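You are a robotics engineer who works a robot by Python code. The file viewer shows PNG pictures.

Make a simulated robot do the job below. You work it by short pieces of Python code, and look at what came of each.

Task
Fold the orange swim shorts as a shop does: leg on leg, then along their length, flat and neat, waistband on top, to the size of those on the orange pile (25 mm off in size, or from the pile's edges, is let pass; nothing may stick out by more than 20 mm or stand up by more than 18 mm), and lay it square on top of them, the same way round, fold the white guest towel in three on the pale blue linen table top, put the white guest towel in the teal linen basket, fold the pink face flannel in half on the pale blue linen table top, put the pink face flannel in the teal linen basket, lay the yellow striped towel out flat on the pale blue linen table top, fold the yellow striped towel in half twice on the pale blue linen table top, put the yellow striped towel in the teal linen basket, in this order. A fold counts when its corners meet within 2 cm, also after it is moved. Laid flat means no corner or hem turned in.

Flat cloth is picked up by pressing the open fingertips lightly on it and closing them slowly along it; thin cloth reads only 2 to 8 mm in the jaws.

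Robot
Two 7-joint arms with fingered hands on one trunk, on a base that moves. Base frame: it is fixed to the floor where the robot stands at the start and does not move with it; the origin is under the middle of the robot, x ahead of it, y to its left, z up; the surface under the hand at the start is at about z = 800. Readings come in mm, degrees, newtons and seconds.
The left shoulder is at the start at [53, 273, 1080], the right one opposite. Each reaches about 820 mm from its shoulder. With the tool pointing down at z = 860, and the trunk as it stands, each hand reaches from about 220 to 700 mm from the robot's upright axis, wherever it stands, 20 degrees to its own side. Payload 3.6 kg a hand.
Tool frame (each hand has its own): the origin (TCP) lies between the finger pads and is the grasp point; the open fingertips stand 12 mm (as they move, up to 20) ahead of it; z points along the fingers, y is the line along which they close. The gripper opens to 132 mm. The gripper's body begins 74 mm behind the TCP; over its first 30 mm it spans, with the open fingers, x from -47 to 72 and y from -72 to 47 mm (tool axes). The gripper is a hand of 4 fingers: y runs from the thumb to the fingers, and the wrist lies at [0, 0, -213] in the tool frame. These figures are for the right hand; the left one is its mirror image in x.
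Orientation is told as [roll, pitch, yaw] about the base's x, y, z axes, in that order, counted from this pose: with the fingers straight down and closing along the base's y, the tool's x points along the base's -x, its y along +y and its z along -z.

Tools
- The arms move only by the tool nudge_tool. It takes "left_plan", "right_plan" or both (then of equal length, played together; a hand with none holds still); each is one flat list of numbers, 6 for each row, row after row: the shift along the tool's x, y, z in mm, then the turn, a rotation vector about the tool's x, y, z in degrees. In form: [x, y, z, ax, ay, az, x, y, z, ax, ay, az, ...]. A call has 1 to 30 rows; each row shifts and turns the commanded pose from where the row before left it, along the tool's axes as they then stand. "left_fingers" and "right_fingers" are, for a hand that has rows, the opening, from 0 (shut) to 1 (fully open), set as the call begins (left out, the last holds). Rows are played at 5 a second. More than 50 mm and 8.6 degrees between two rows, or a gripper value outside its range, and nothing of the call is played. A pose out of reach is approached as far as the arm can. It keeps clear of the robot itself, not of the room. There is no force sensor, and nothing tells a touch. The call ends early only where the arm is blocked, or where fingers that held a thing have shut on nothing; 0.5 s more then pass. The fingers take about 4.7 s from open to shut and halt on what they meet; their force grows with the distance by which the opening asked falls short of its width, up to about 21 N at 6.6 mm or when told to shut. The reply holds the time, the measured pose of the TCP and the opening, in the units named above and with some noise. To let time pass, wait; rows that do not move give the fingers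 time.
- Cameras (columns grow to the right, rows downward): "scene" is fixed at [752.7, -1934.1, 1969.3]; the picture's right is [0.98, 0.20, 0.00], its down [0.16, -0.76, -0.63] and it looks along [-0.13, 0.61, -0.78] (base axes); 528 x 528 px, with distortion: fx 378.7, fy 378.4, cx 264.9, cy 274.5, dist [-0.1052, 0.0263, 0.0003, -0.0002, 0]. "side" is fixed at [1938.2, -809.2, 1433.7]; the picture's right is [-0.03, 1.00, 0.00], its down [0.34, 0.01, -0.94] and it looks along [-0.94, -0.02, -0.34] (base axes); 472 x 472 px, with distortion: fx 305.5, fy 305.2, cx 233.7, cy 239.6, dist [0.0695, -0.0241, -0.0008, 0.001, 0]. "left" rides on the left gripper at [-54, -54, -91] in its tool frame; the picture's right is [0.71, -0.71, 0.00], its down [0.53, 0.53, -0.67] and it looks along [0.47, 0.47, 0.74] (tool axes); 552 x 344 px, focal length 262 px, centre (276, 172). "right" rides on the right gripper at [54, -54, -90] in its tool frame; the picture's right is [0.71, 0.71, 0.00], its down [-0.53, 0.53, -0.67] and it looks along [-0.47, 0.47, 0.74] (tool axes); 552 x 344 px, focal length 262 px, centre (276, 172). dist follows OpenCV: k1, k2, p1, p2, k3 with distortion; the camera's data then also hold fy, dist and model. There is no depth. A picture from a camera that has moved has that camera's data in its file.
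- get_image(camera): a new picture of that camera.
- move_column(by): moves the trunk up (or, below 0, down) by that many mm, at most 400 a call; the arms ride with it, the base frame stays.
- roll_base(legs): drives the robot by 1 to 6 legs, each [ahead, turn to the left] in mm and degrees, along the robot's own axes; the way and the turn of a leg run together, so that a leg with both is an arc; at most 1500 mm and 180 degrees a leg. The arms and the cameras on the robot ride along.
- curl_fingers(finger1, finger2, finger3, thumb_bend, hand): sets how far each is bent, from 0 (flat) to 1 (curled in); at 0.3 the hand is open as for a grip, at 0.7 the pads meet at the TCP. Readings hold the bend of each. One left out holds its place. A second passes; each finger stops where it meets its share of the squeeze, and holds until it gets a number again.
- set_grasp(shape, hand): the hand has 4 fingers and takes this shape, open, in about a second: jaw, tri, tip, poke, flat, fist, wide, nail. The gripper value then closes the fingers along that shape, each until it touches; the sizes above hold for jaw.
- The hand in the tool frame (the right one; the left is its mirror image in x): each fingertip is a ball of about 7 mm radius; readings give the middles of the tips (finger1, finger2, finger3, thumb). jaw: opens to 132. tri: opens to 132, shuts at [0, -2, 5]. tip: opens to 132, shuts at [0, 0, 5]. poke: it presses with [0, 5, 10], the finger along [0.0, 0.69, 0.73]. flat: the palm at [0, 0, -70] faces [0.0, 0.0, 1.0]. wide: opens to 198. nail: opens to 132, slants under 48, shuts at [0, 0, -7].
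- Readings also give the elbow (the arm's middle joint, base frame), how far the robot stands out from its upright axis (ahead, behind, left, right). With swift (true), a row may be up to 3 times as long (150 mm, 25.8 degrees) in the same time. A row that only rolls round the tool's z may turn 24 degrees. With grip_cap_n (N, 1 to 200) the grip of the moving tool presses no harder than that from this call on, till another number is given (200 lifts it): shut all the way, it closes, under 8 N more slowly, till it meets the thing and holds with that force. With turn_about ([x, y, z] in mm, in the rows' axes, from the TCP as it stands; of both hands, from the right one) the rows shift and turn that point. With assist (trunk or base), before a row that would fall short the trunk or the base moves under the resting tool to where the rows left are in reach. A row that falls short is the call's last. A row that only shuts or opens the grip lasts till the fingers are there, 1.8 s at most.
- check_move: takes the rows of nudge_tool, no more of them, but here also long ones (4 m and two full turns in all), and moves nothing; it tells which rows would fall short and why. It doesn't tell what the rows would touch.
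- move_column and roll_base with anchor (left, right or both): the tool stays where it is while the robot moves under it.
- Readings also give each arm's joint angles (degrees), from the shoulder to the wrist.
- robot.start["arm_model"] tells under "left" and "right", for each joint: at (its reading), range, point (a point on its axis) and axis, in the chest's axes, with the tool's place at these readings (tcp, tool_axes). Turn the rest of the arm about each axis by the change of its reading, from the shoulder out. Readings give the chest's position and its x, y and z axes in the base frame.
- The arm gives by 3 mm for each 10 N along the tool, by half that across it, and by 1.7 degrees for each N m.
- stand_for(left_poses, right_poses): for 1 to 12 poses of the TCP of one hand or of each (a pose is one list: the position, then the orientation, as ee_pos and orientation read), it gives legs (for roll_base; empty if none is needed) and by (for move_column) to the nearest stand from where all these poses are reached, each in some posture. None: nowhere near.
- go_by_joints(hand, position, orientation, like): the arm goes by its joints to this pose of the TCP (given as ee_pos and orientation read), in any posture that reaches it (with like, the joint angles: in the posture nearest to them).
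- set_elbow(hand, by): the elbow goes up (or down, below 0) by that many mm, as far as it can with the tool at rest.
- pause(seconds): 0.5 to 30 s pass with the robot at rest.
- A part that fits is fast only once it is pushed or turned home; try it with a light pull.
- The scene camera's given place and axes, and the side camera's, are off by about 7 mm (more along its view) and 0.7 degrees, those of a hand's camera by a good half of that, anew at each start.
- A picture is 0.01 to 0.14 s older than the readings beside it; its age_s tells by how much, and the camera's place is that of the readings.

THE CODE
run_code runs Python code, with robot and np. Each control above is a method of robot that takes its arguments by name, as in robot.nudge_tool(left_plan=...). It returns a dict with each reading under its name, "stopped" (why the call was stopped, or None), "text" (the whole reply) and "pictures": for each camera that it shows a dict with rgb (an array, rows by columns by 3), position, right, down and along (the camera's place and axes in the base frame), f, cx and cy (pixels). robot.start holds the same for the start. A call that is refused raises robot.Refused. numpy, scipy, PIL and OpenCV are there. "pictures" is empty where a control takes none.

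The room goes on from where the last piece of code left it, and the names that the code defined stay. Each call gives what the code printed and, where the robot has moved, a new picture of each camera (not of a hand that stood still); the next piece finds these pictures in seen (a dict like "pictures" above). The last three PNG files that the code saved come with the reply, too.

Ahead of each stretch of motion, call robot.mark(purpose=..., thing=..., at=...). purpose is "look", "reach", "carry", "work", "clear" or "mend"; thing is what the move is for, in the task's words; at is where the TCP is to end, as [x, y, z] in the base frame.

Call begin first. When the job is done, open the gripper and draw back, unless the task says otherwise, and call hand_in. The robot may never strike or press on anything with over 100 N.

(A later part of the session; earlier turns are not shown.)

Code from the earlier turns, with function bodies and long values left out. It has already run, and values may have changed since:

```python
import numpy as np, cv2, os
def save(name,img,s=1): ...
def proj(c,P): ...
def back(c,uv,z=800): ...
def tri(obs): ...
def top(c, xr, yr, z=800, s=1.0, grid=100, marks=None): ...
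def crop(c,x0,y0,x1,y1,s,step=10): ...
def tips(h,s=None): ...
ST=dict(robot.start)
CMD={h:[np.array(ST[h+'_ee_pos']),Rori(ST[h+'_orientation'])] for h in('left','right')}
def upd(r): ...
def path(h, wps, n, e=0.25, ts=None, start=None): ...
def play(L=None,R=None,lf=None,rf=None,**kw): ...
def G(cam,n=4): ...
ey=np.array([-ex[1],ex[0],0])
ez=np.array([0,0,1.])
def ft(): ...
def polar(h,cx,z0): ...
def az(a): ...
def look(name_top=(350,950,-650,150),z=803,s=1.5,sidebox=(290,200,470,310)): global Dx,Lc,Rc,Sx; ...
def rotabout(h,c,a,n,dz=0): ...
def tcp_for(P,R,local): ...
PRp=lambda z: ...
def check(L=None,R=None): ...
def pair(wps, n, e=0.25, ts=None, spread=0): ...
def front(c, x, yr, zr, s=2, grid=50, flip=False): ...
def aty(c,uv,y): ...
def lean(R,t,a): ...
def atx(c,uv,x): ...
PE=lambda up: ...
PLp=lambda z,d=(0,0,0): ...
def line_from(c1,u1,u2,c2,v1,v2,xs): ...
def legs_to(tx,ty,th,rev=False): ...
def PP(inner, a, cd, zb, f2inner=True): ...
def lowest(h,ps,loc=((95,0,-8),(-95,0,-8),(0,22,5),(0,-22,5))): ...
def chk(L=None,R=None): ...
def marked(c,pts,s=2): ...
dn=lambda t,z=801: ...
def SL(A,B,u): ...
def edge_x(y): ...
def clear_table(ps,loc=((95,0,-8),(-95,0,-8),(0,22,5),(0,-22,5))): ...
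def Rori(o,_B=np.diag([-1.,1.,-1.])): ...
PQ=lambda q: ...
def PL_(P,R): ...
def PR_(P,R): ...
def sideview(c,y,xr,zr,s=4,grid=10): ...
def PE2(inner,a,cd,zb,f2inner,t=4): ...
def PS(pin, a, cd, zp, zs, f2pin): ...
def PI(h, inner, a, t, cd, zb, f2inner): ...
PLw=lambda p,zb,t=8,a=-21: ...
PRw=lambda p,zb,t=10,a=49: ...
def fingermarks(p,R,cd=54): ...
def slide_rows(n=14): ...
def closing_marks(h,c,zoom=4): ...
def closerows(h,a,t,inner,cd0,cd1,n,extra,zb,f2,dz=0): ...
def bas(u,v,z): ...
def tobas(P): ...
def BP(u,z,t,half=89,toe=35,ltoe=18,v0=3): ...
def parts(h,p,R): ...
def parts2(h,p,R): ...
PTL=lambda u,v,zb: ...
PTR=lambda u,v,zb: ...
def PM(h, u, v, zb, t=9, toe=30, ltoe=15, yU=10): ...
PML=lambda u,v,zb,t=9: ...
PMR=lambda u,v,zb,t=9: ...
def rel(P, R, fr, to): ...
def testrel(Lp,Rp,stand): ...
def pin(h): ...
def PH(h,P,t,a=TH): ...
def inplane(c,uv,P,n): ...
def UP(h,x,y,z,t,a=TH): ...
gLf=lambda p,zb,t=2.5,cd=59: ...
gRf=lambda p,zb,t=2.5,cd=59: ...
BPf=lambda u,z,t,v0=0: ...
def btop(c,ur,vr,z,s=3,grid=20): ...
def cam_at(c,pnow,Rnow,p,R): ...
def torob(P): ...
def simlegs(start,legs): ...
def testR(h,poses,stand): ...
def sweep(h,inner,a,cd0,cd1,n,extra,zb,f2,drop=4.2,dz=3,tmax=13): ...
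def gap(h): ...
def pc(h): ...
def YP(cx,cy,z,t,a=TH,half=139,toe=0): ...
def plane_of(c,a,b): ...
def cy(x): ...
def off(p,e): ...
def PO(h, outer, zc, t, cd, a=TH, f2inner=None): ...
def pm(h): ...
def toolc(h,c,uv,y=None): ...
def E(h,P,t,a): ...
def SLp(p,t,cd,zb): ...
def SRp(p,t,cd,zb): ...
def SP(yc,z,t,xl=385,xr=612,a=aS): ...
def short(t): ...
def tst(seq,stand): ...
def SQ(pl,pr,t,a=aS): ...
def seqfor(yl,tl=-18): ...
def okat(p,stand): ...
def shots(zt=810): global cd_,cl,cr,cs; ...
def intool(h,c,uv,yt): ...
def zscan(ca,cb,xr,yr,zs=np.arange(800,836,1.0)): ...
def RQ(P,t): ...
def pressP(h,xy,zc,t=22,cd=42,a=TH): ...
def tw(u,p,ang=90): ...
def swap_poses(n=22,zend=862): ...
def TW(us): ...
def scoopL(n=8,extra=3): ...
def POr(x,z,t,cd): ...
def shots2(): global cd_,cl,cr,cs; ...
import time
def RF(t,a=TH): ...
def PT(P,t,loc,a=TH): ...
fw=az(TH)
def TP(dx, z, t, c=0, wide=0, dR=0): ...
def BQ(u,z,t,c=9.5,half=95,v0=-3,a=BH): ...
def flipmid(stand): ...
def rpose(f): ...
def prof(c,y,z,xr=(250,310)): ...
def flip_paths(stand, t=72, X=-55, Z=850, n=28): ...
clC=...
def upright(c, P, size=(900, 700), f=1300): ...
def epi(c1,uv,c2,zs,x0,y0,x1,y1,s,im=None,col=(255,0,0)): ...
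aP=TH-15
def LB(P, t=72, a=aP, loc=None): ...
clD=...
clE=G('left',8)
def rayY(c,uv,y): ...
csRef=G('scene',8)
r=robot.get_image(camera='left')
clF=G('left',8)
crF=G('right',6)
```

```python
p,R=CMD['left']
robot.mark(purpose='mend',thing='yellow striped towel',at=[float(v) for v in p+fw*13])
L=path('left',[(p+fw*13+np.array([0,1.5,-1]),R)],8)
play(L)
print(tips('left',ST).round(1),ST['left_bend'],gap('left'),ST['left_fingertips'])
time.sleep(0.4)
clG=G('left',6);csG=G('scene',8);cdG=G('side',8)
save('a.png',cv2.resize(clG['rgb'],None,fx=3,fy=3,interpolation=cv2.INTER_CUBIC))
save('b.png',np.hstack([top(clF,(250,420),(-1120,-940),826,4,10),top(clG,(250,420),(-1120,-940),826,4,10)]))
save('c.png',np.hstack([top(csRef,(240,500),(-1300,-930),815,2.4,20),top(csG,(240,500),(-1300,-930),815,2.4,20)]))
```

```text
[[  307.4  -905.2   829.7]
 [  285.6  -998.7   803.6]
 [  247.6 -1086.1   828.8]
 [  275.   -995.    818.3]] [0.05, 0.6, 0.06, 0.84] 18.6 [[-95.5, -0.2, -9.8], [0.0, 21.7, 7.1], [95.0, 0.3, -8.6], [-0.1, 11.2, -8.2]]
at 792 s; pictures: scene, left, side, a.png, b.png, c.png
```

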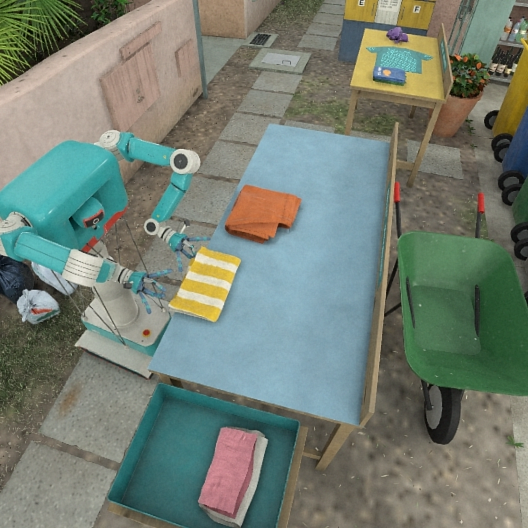

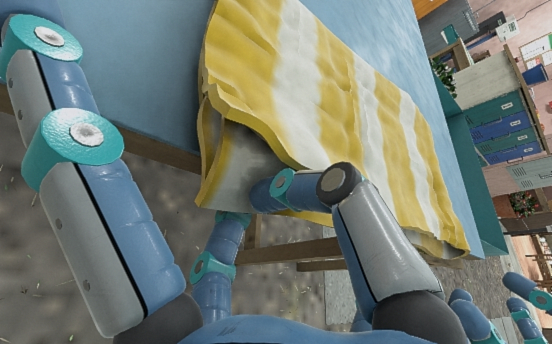

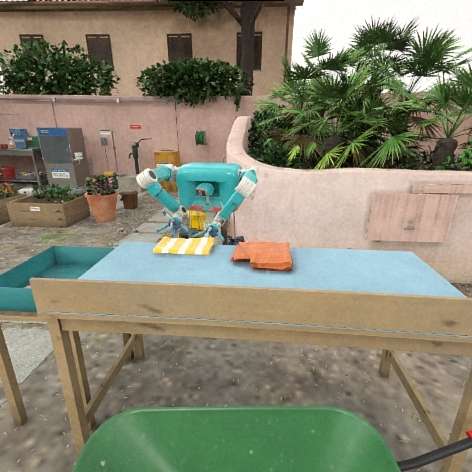

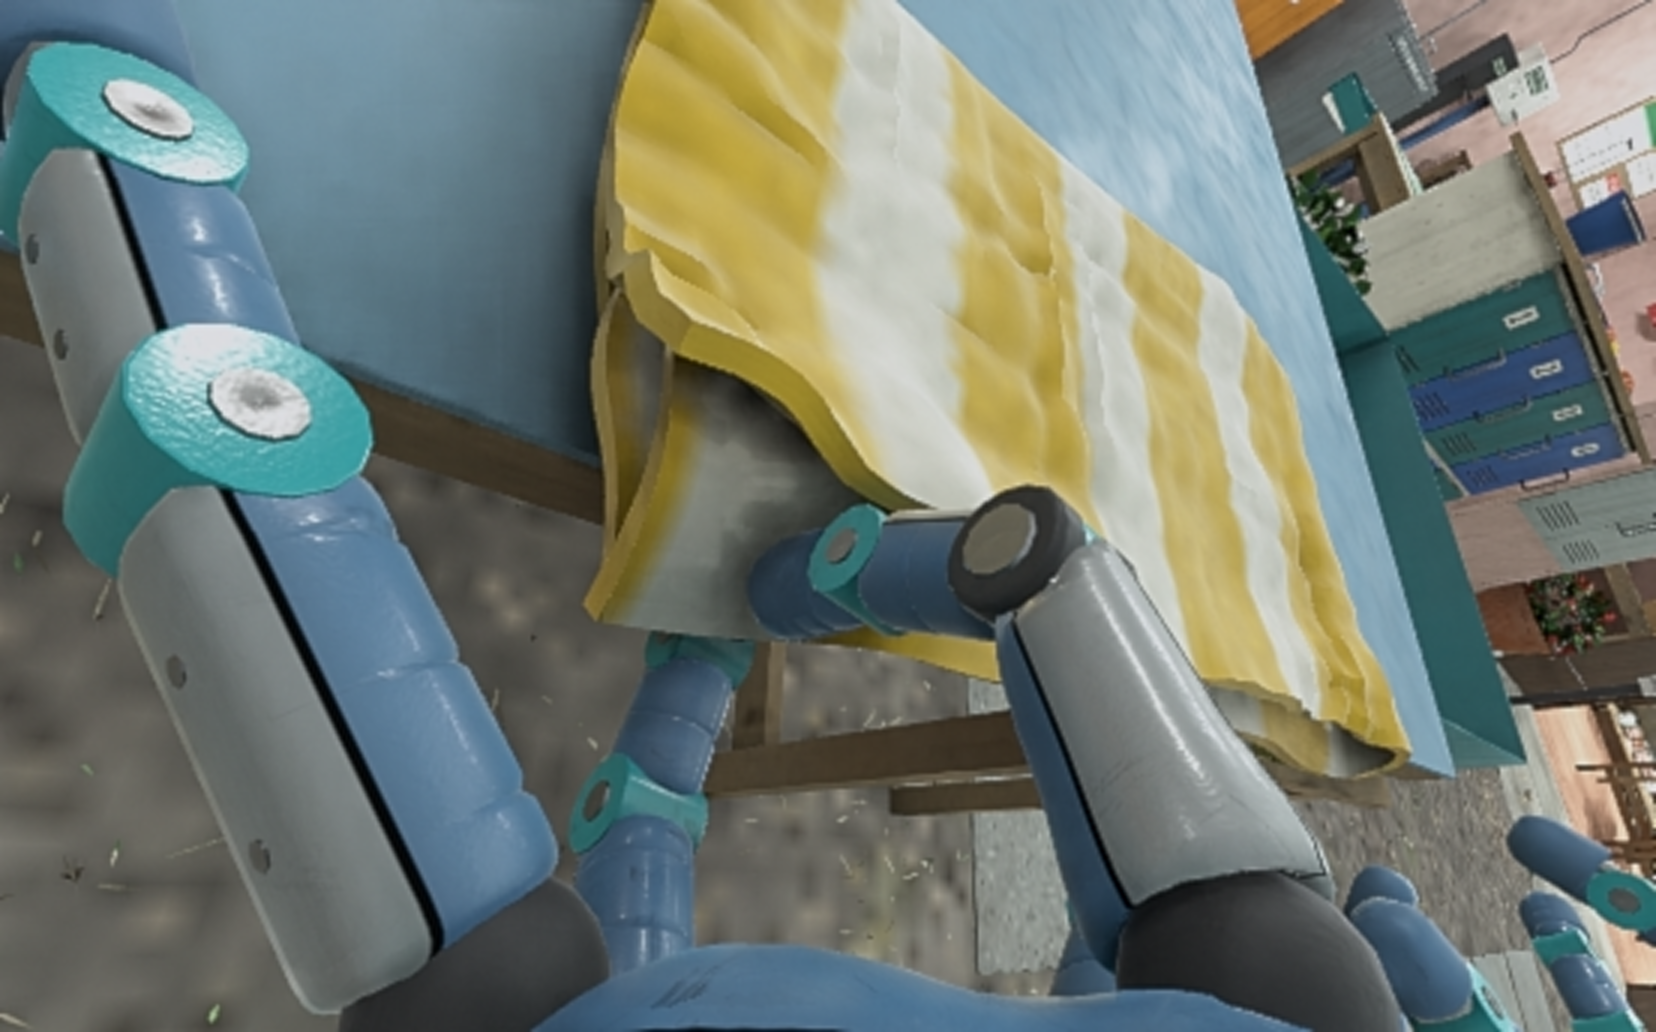

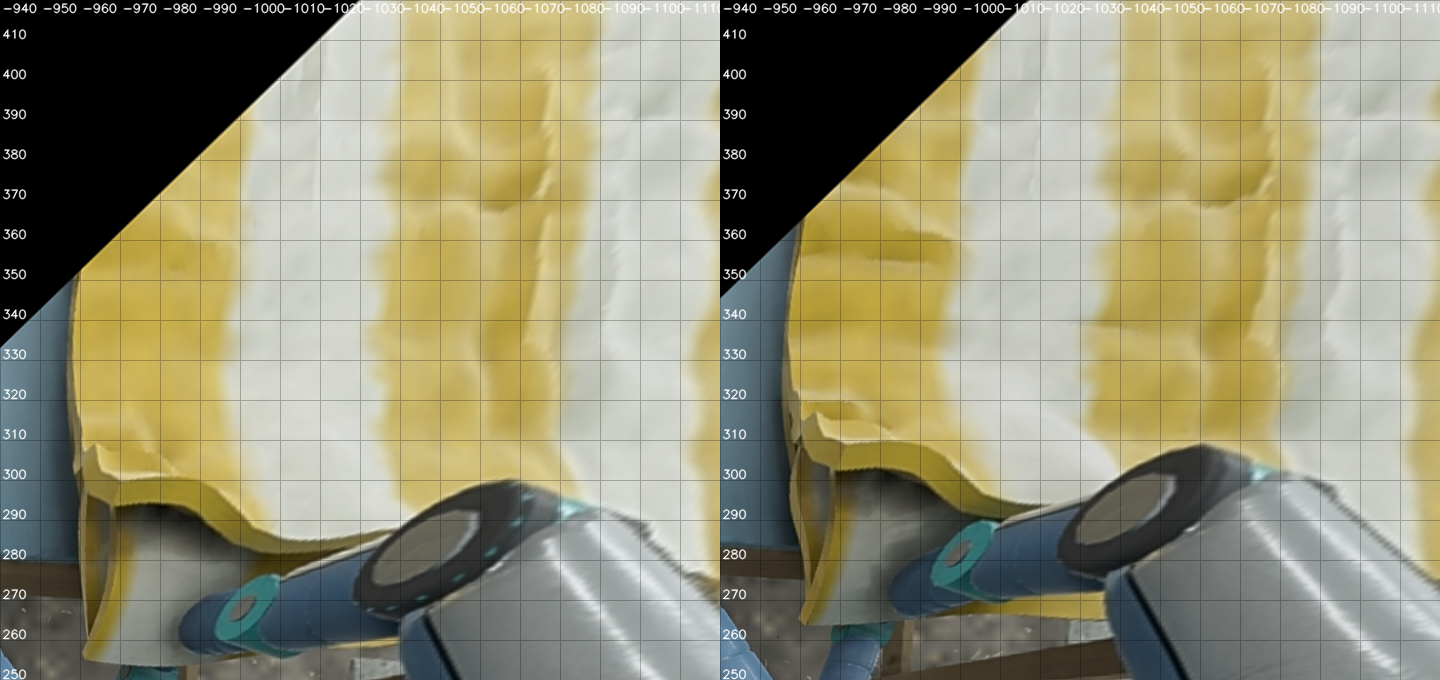

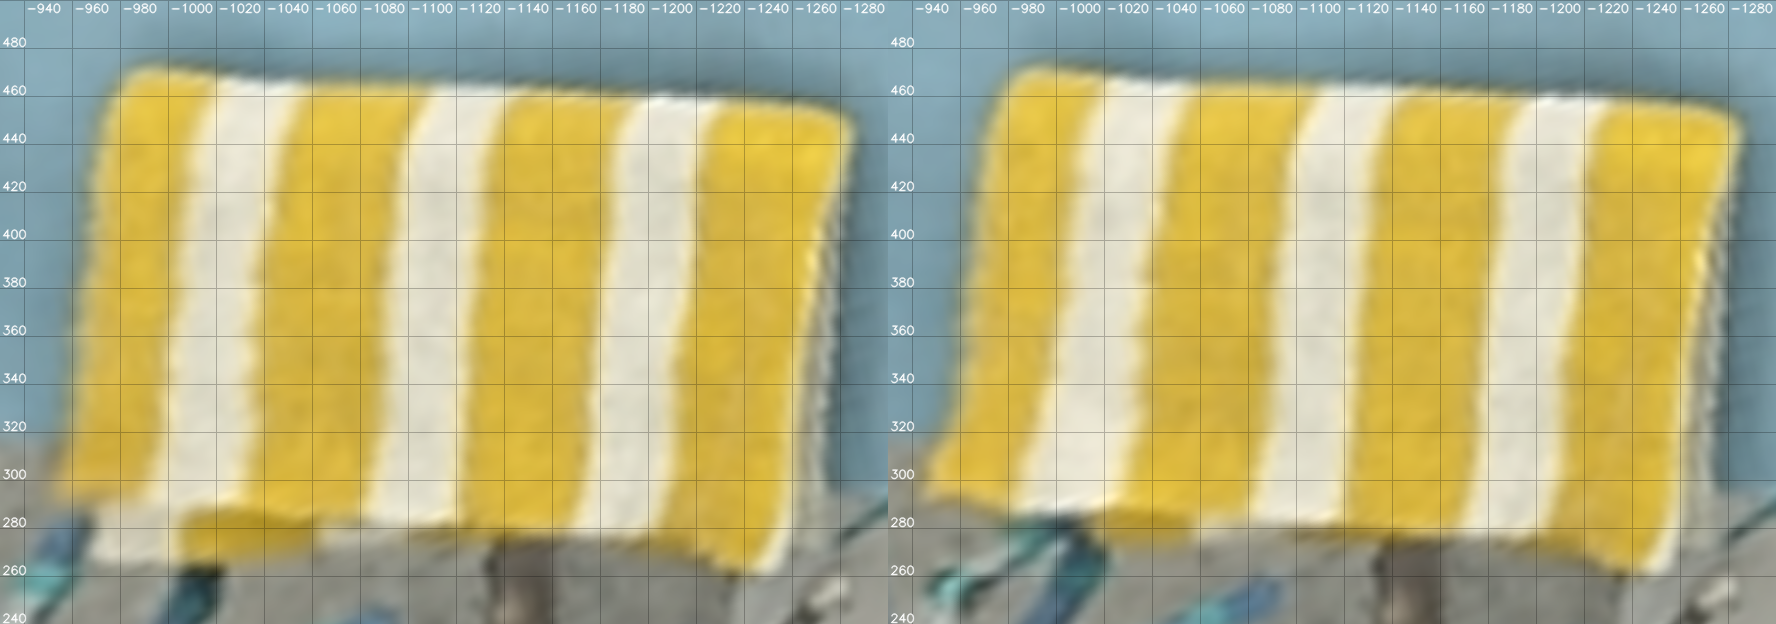

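```python
F=np.array(ST['left_fingertips']);kP=(F[1]+F[3])/2;kP[0]=0
p,R=CMD['left'];P0=p+R@kP;print(P0)
w=[PT(P0+fw*2+ez*6,54,kP,aP),PT(P0+fw*9+ez*8+ey*1,38,kP,aP)]
L=path('left',w,11,ts=[1,2])
if check(L):
    play(L)
    print(tips('left',ST).round(1),ST['left_bend'],gap('left'))
    time.sleep(0.4)
    clH=G('left',6);csH=G('scene',8);cdH=G('side',8)
    save('a.png',cv2.resize(clH['rgb'],None,fx=3,fy=3,interpolation=cv2.INTER_CUBIC))
    save('b.png',np.hstack([crop(cdG,190,220,230,260,16,5),crop(cdH,190,220,230,260,16,5)]))
    save('c.png',np.hstack([top(csRef,(240,500),(-1300,-930),815,2.4,20),top(csH,(240,500),(-1300,-930),815,2.4,20)]))
```

```text
[ 278.78 -997.71  812.09]
left n 11 max step 2.3 3.8
every row is in reach
[[  327.8  -908.2   836.5]
 [  291.   -997.3   810.2]
 [  267.4 -1088.9   835.2]
 [  286.2  -994.6   829.1]] [0.05, 0.6, 0.06, 0.86] 19.7
at 794 s; pictures: scene, left, side, a.png, b.png, c.png
```

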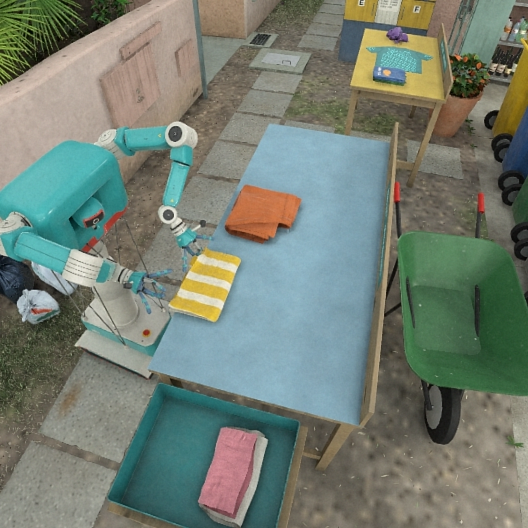

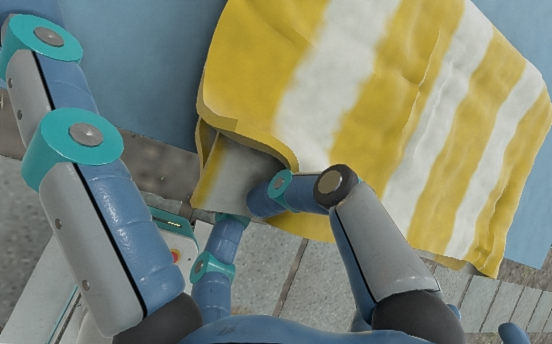

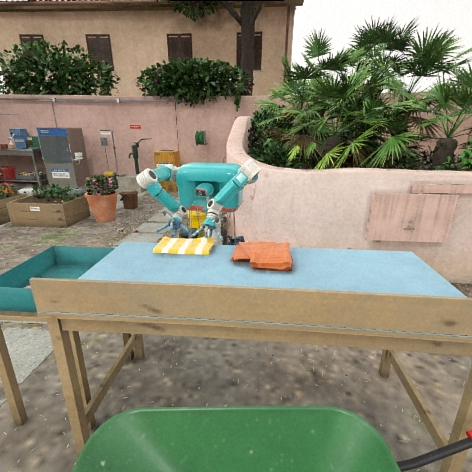

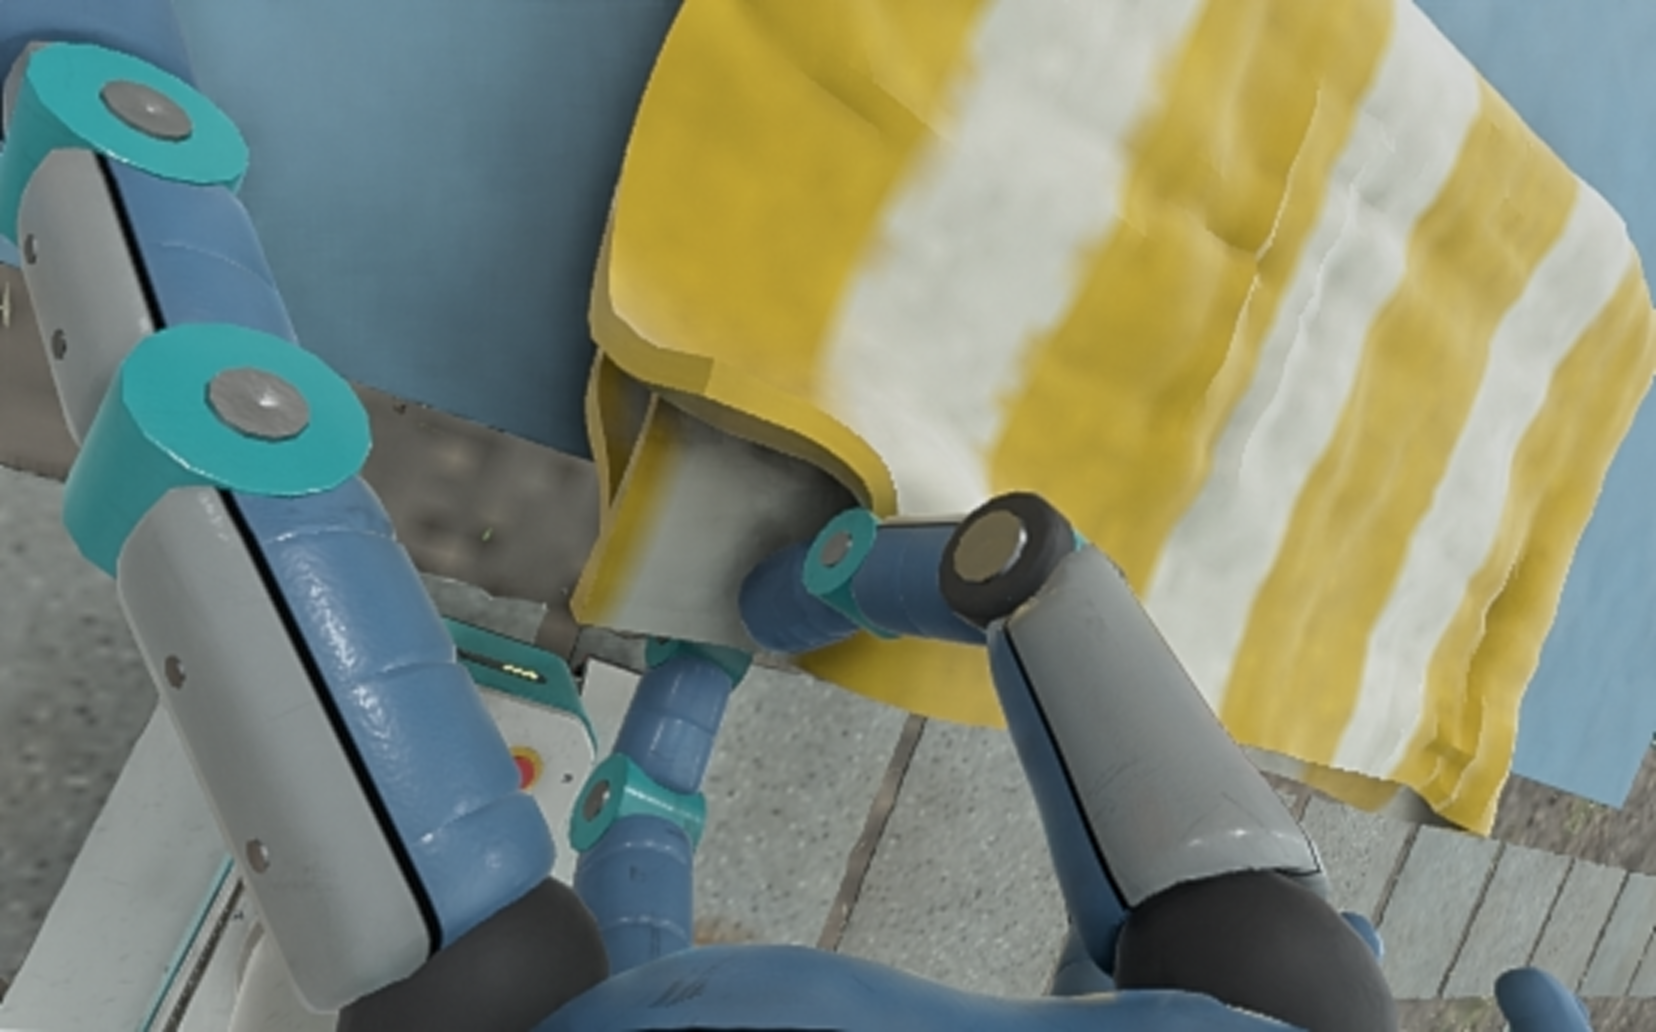

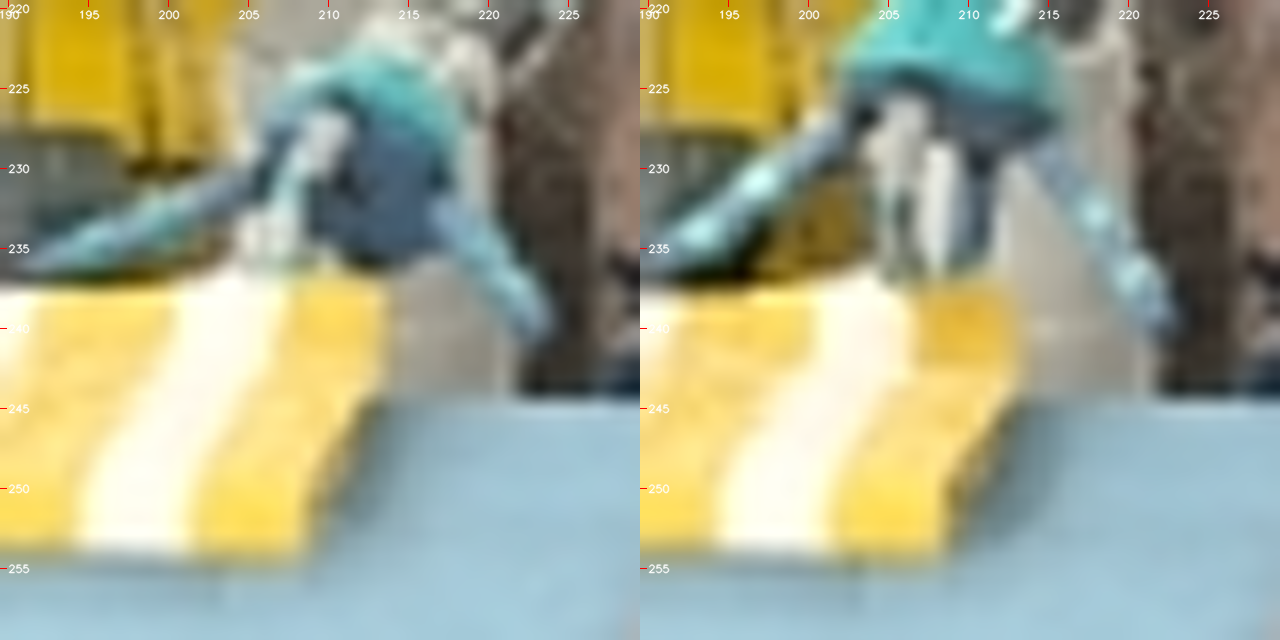

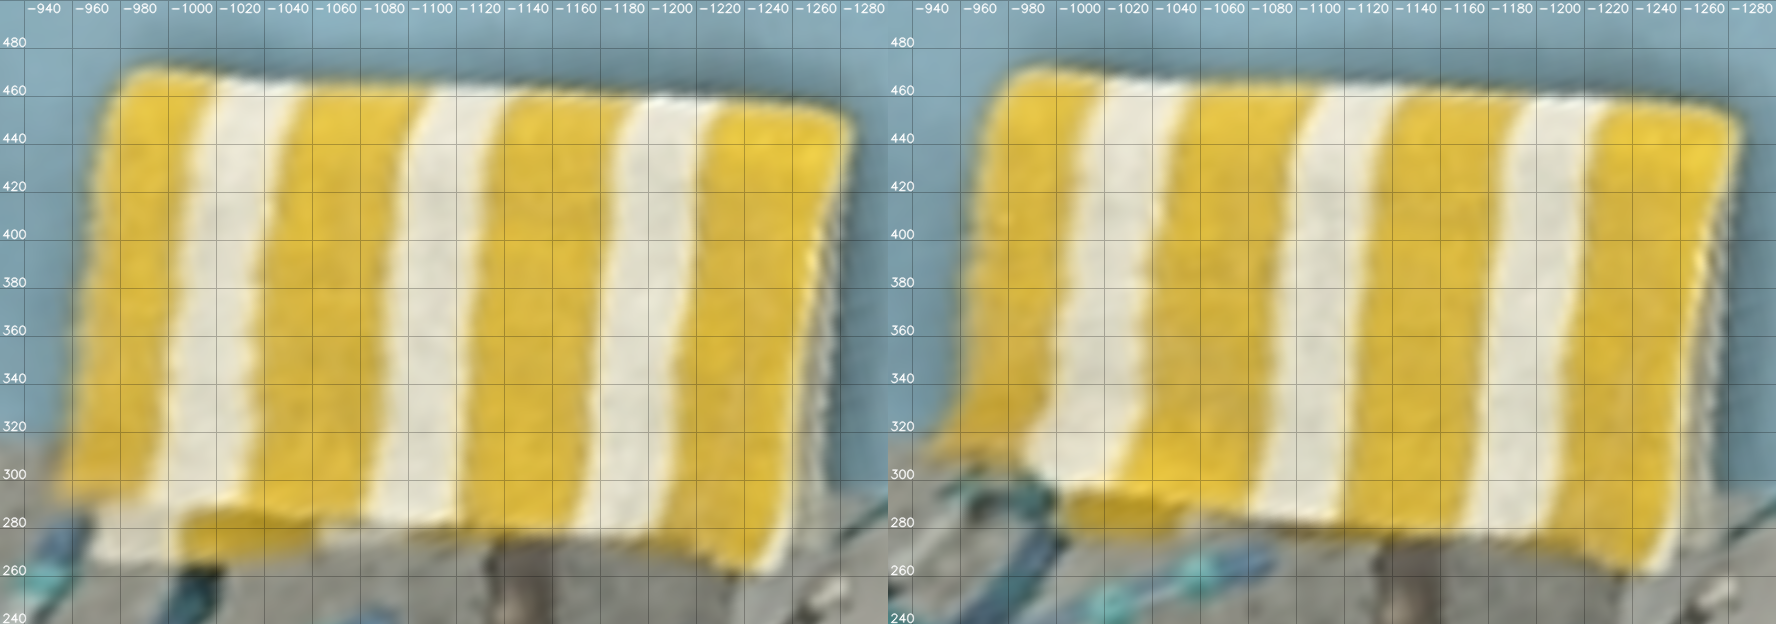

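```python
print(clH['position'])
for nm,uv in [('L3 corner',(193,205)),('L4 corner',(236,125)),('L4 hem kink',(200,108)),('L4 stripe',(274,140)),('L4 edge',(295,168))]:
    print(nm,[back(clH,uv,z).round() for z in (815,825,835,845,855)])
# height of the top layer along its first stripe boundary: compare with the flat picture
def stripe_y(c,z,x,yr=(-1020,-975)):
    ys=np.arange(yr[1],yr[0],-0.25);P=np.stack([np.full_like(ys,x),ys,np.full_like(ys,z)],-1)
    uv=proj(c,P).astype(np.float32);v=cv2.remap(c['rgb'],uv[None,:,0],uv[None,:,1],cv2.INTER_LINEAR)[0].astype(float)
    b=v[:,2]/(v[:,0]+1);i=np.argmax(b>0.62);return ys[i]
for x in range(310,440,10):
    print(x,[stripe_y(c,826,x,(-1030,-975)) for c in (clC,clE,clG,clH)],stripe_y(csRef,826,x+5,(-1030,-965)),stripe_y(csH,826,x+5,(-1030,-965)))
save('a.png',np.hstack([top(clH,(250,450),(-1120,-940),826,4,10),top(clH,(250,450),(-1120,-940),842,4,10)]))
```

```text
[ 310.75 -942.64  932.62]
L3 corner [array([ 277., -971.,  815.]), array([ 280., -968.,  825.]), array([ 283., -966.,  835.]), array([ 285., -964.,  845.]), array([ 288., -961.,  855.])]
L4 corner [array([ 317., -979.,  815.]), array([ 317., -976.,  825.]), array([ 316., -973.,  835.]), array([ 316., -970.,  845.]), array([ 315., -967.,  855.])]
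L4 hem kink [array([ 319., -962.,  815.]), array([ 318., -960.,  825.]), array([ 318., -959.,  835.]), array([ 317., -957.,  845.]), array([ 316., -955.,  855.])]
L4 stripe [array([  316., -1000.,   815.]), array([ 316., -995.,  825.]), array([ 315., -990.,  835.]), array([ 315., -985.,  845.]), array([ 314., -981.,  855.])]
L4 edge [array([  306., -1017.,   815.]), array([  306., -1010.,   825.]), array([  307., -1004.,   835.]), array([ 307., -998.,  845.]), array([ 308., -992.,  855.])]
310 [np.float64(-993.75), np.float64(-993.25), np.float64(-975.0), np.float64(-975.0)] -965.0 -994.5
320 [np.float64(-994.25), np.float64(-994.0), np.float64(-995.25), np.float64(-993.25)] -965.0 -999.0
330 [np.float64(-995.25), np.float64(-995.25), np.float64(-993.75), np.float64(-992.0)] -965.0 -965.0
340 [np.float64(-996.25), np.float64(-996.5), np.float64(-996.0), np.float64(-993.75)] -965.0 -965.0
350 [np.float64(-998.0), np.float64(-998.5), np.float64(-997.75), np.float64(-995.0)] -965.0 -965.0
360 [np.float64(-998.25), np.float64(-997.25), np.float64(-998.5), np.float64(-998.25)] -965.0 -965.0
370 [np.float64(-999.25), np.float64(-998.75), np.float64(-984.25), np.float64(-999.25)] -965.0 -965.0
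380 [np.float64(-1000.25), np.float64(-1000.5), np.float64(-1000.75), np.float64(-999.5)] -965.0 -965.0
390 [np.float64(-1001.75), np.float64(-1001.25), np.float64(-1001.0), np.float64(-1014.25)] -965.0 -965.0
400 [np.float64(-1002.75), np.float64(-1007.75), np.float64(-1003.25), np.float64(-975.0)] -965.0 -965.0
410 [np.float64(-1003.75), np.float64(-1018.25), np.float64(-1006.25), np.float64(-975.0)] -965.0 -965.0
420 [np.float64(-1003.0), np.float64(-1028.5), np.float64(-1016.5), np.float64(-975.0)] -965.0 -965.0
430 [np.float64(-983.0), np.float64(-975.0), np.float64(-1026.75), np.float64(-975.0)] -965.0 -965.0
at 794 s; pictures: a.png
```

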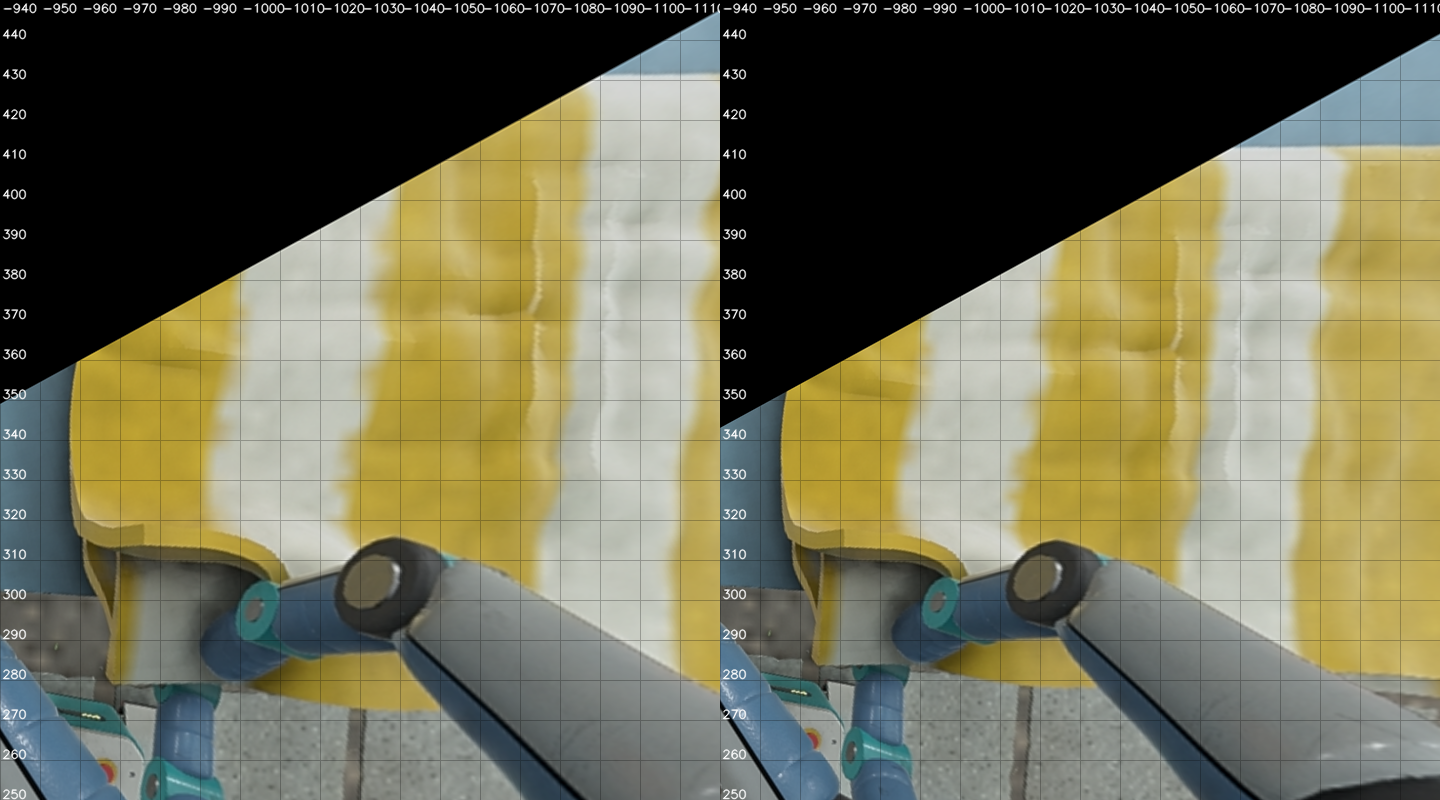

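```python
F=np.array(ST['left_fingertips']);kP=(F[1]+F[3])/2;kP[0]=0
p,R=CMD['left'];P0=p+R@kP;print(P0)
L=path('left',[PT(P0-fw*11-ez*5,38,kP,aP)],6)
play(L)
print(tips('left',ST).round(1),ST['left_bend'],gap('left'))
time.sleep(0.4)
clI=G('left',6);csI=G('scene',8)
save('a.png',cv2.resize(clI['rgb'],None,fx=3,fy=3,interpolation=cv2.INTER_CUBIC))
save('b.png',np.hstack([top(clH,(250,450),(-1120,-940),826,4,10),top(clI,(250,450),(-1120,-940),826,4,10)]))
save('c.png',np.hstack([top(csRef,(240,500),(-1300,-930),815,2.4,20),top(csI,(240,500),(-1300,-930),815,2.4,20)]))
```

```text
[ 286.21 -996.75  820.8 ]
[[  316.   -907.9   831.6]
 [  279.3  -997.1   805.4]
 [  255.6 -1088.6   830.4]
 [  274.4  -994.3   824.3]] [0.05, 0.6, 0.06, 0.86] 19.7
at 796 s; pictures: scene, left, side, a.png, b.png, c.png
```

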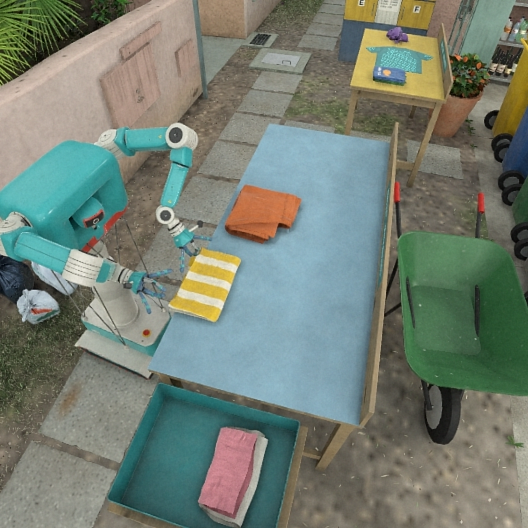

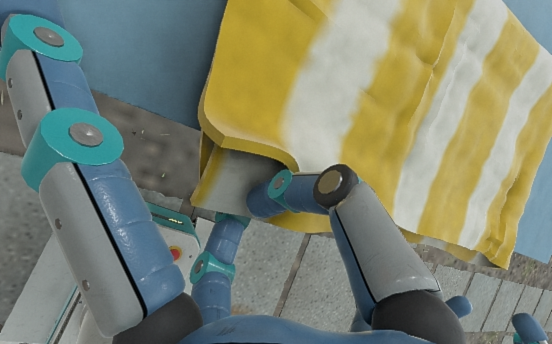

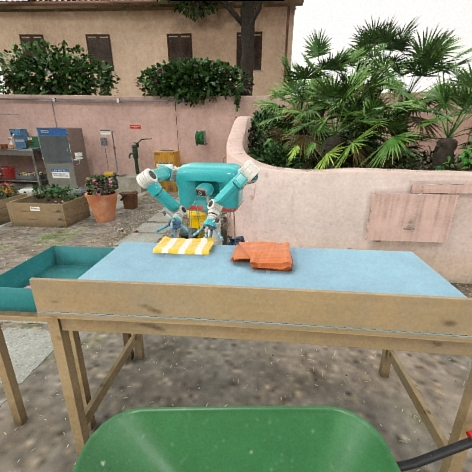

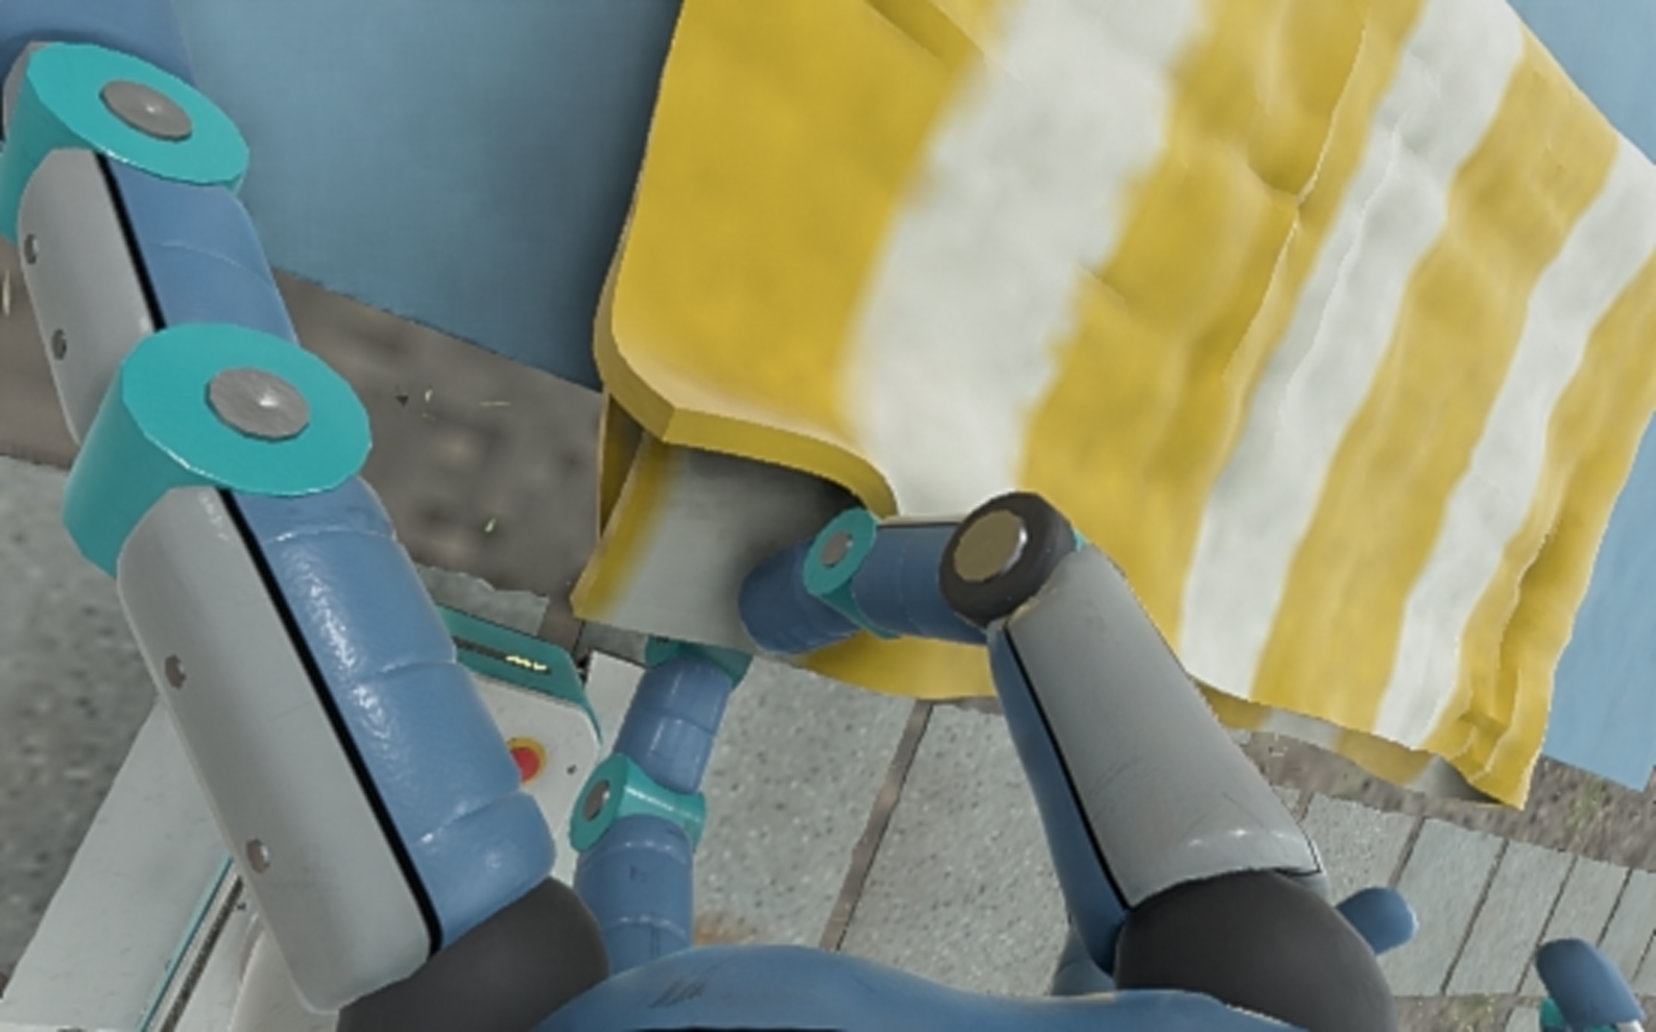

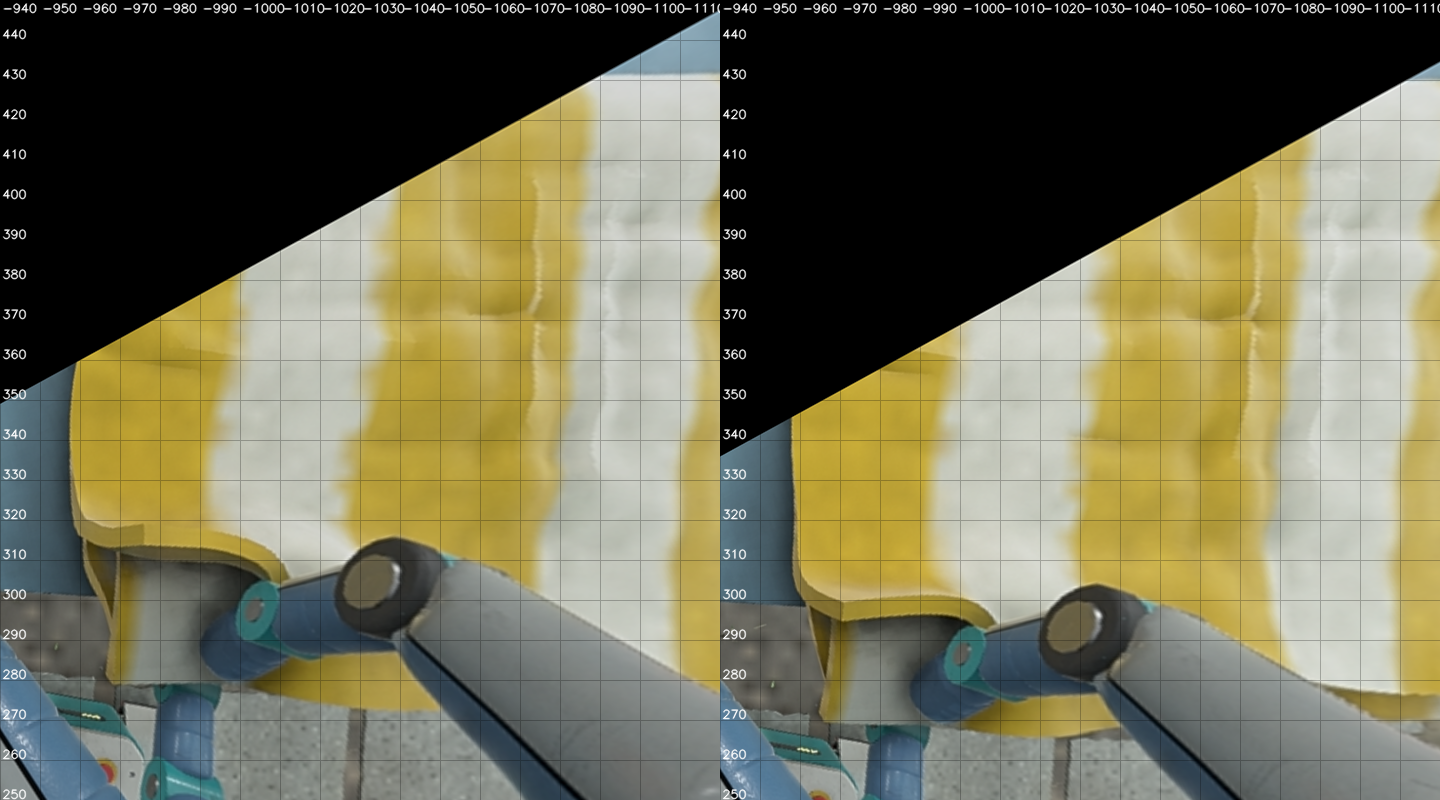

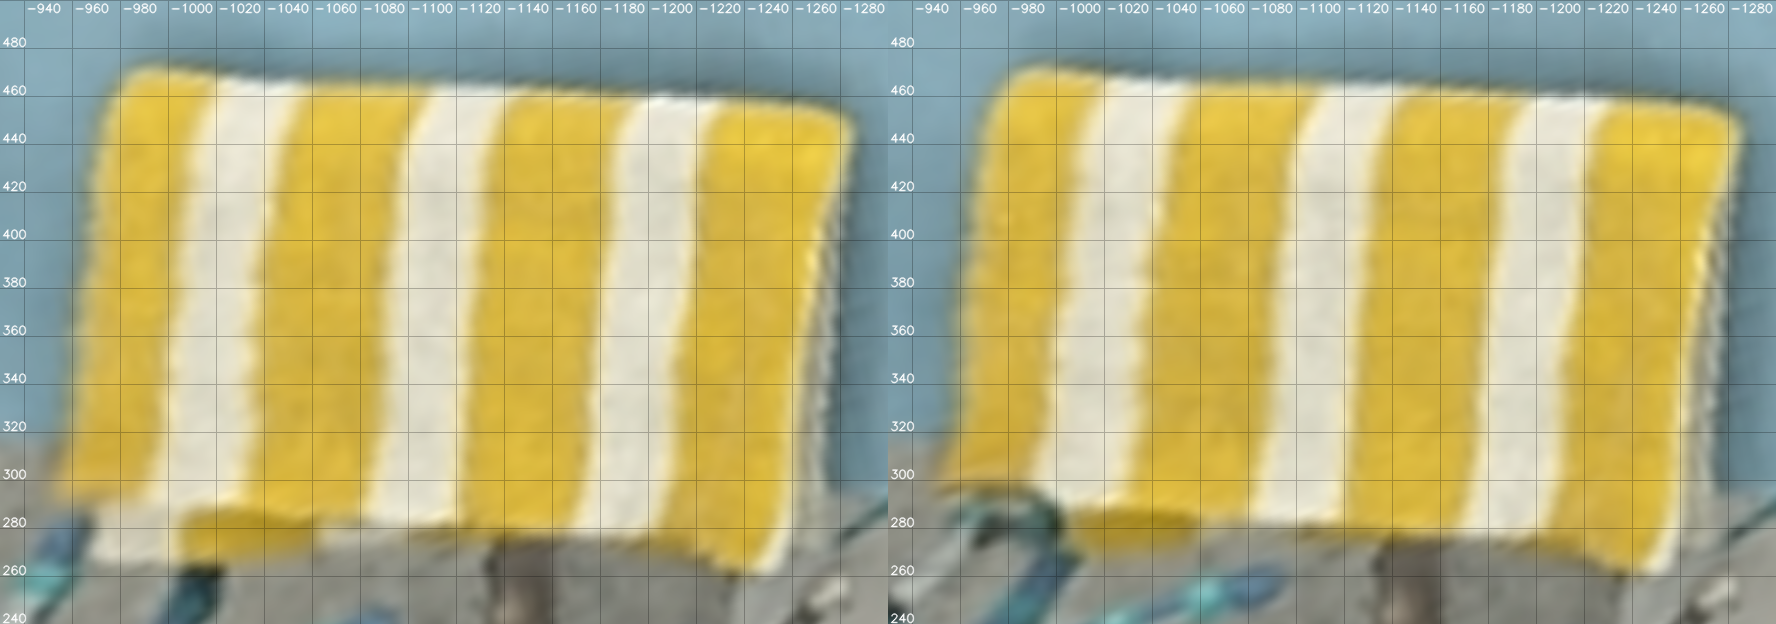

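```python
upd(robot.curl_fingers(hand='left',finger2=0.55))
print(tips('left',ST).round(1),ST['left_bend'])
p,R=CMD['left']
locB=np.array([0.2,31.,5.2])
w=[(p-fw*22-ez*2,R),PT(np.array([243,-990,800.]),48,locB,aP),PT(np.array([250,-986,826.]),58,locB,aP)]
L=path('left',w,11)
if check(L):
    play(L)
    upd(robot.curl_fingers(hand='left',thumb_bend=0.48))
    time.sleep(0.6)
    print(tips('left',ST).round(1),ST['left_bend'])
    clJ=G('left',6)
    save('a.png',cv2.resize(clJ['rgb'],None,fx=3,fy=3,interpolation=cv2.INTER_CUBIC))
```

```text
[[  316.   -907.4   831.4]
 [  271.2  -993.2   799.2]
 [  255.6 -1088.1   830.2]
 [  273.8  -994.1   825.3]] [0.05, 0.55, 0.06, 0.88]
left n 11 max step 11.3 2.6
every row is in reach
[[  286.3  -895.2   859.2]
 [  252.8  -984.7   823.7]
 [  226.2 -1076.    857.9]
 [  282.3  -995.1   876.4]] [0.05, 0.55, 0.06, 0.56]
at 801 s; pictures: scene, left, side, a.png
```

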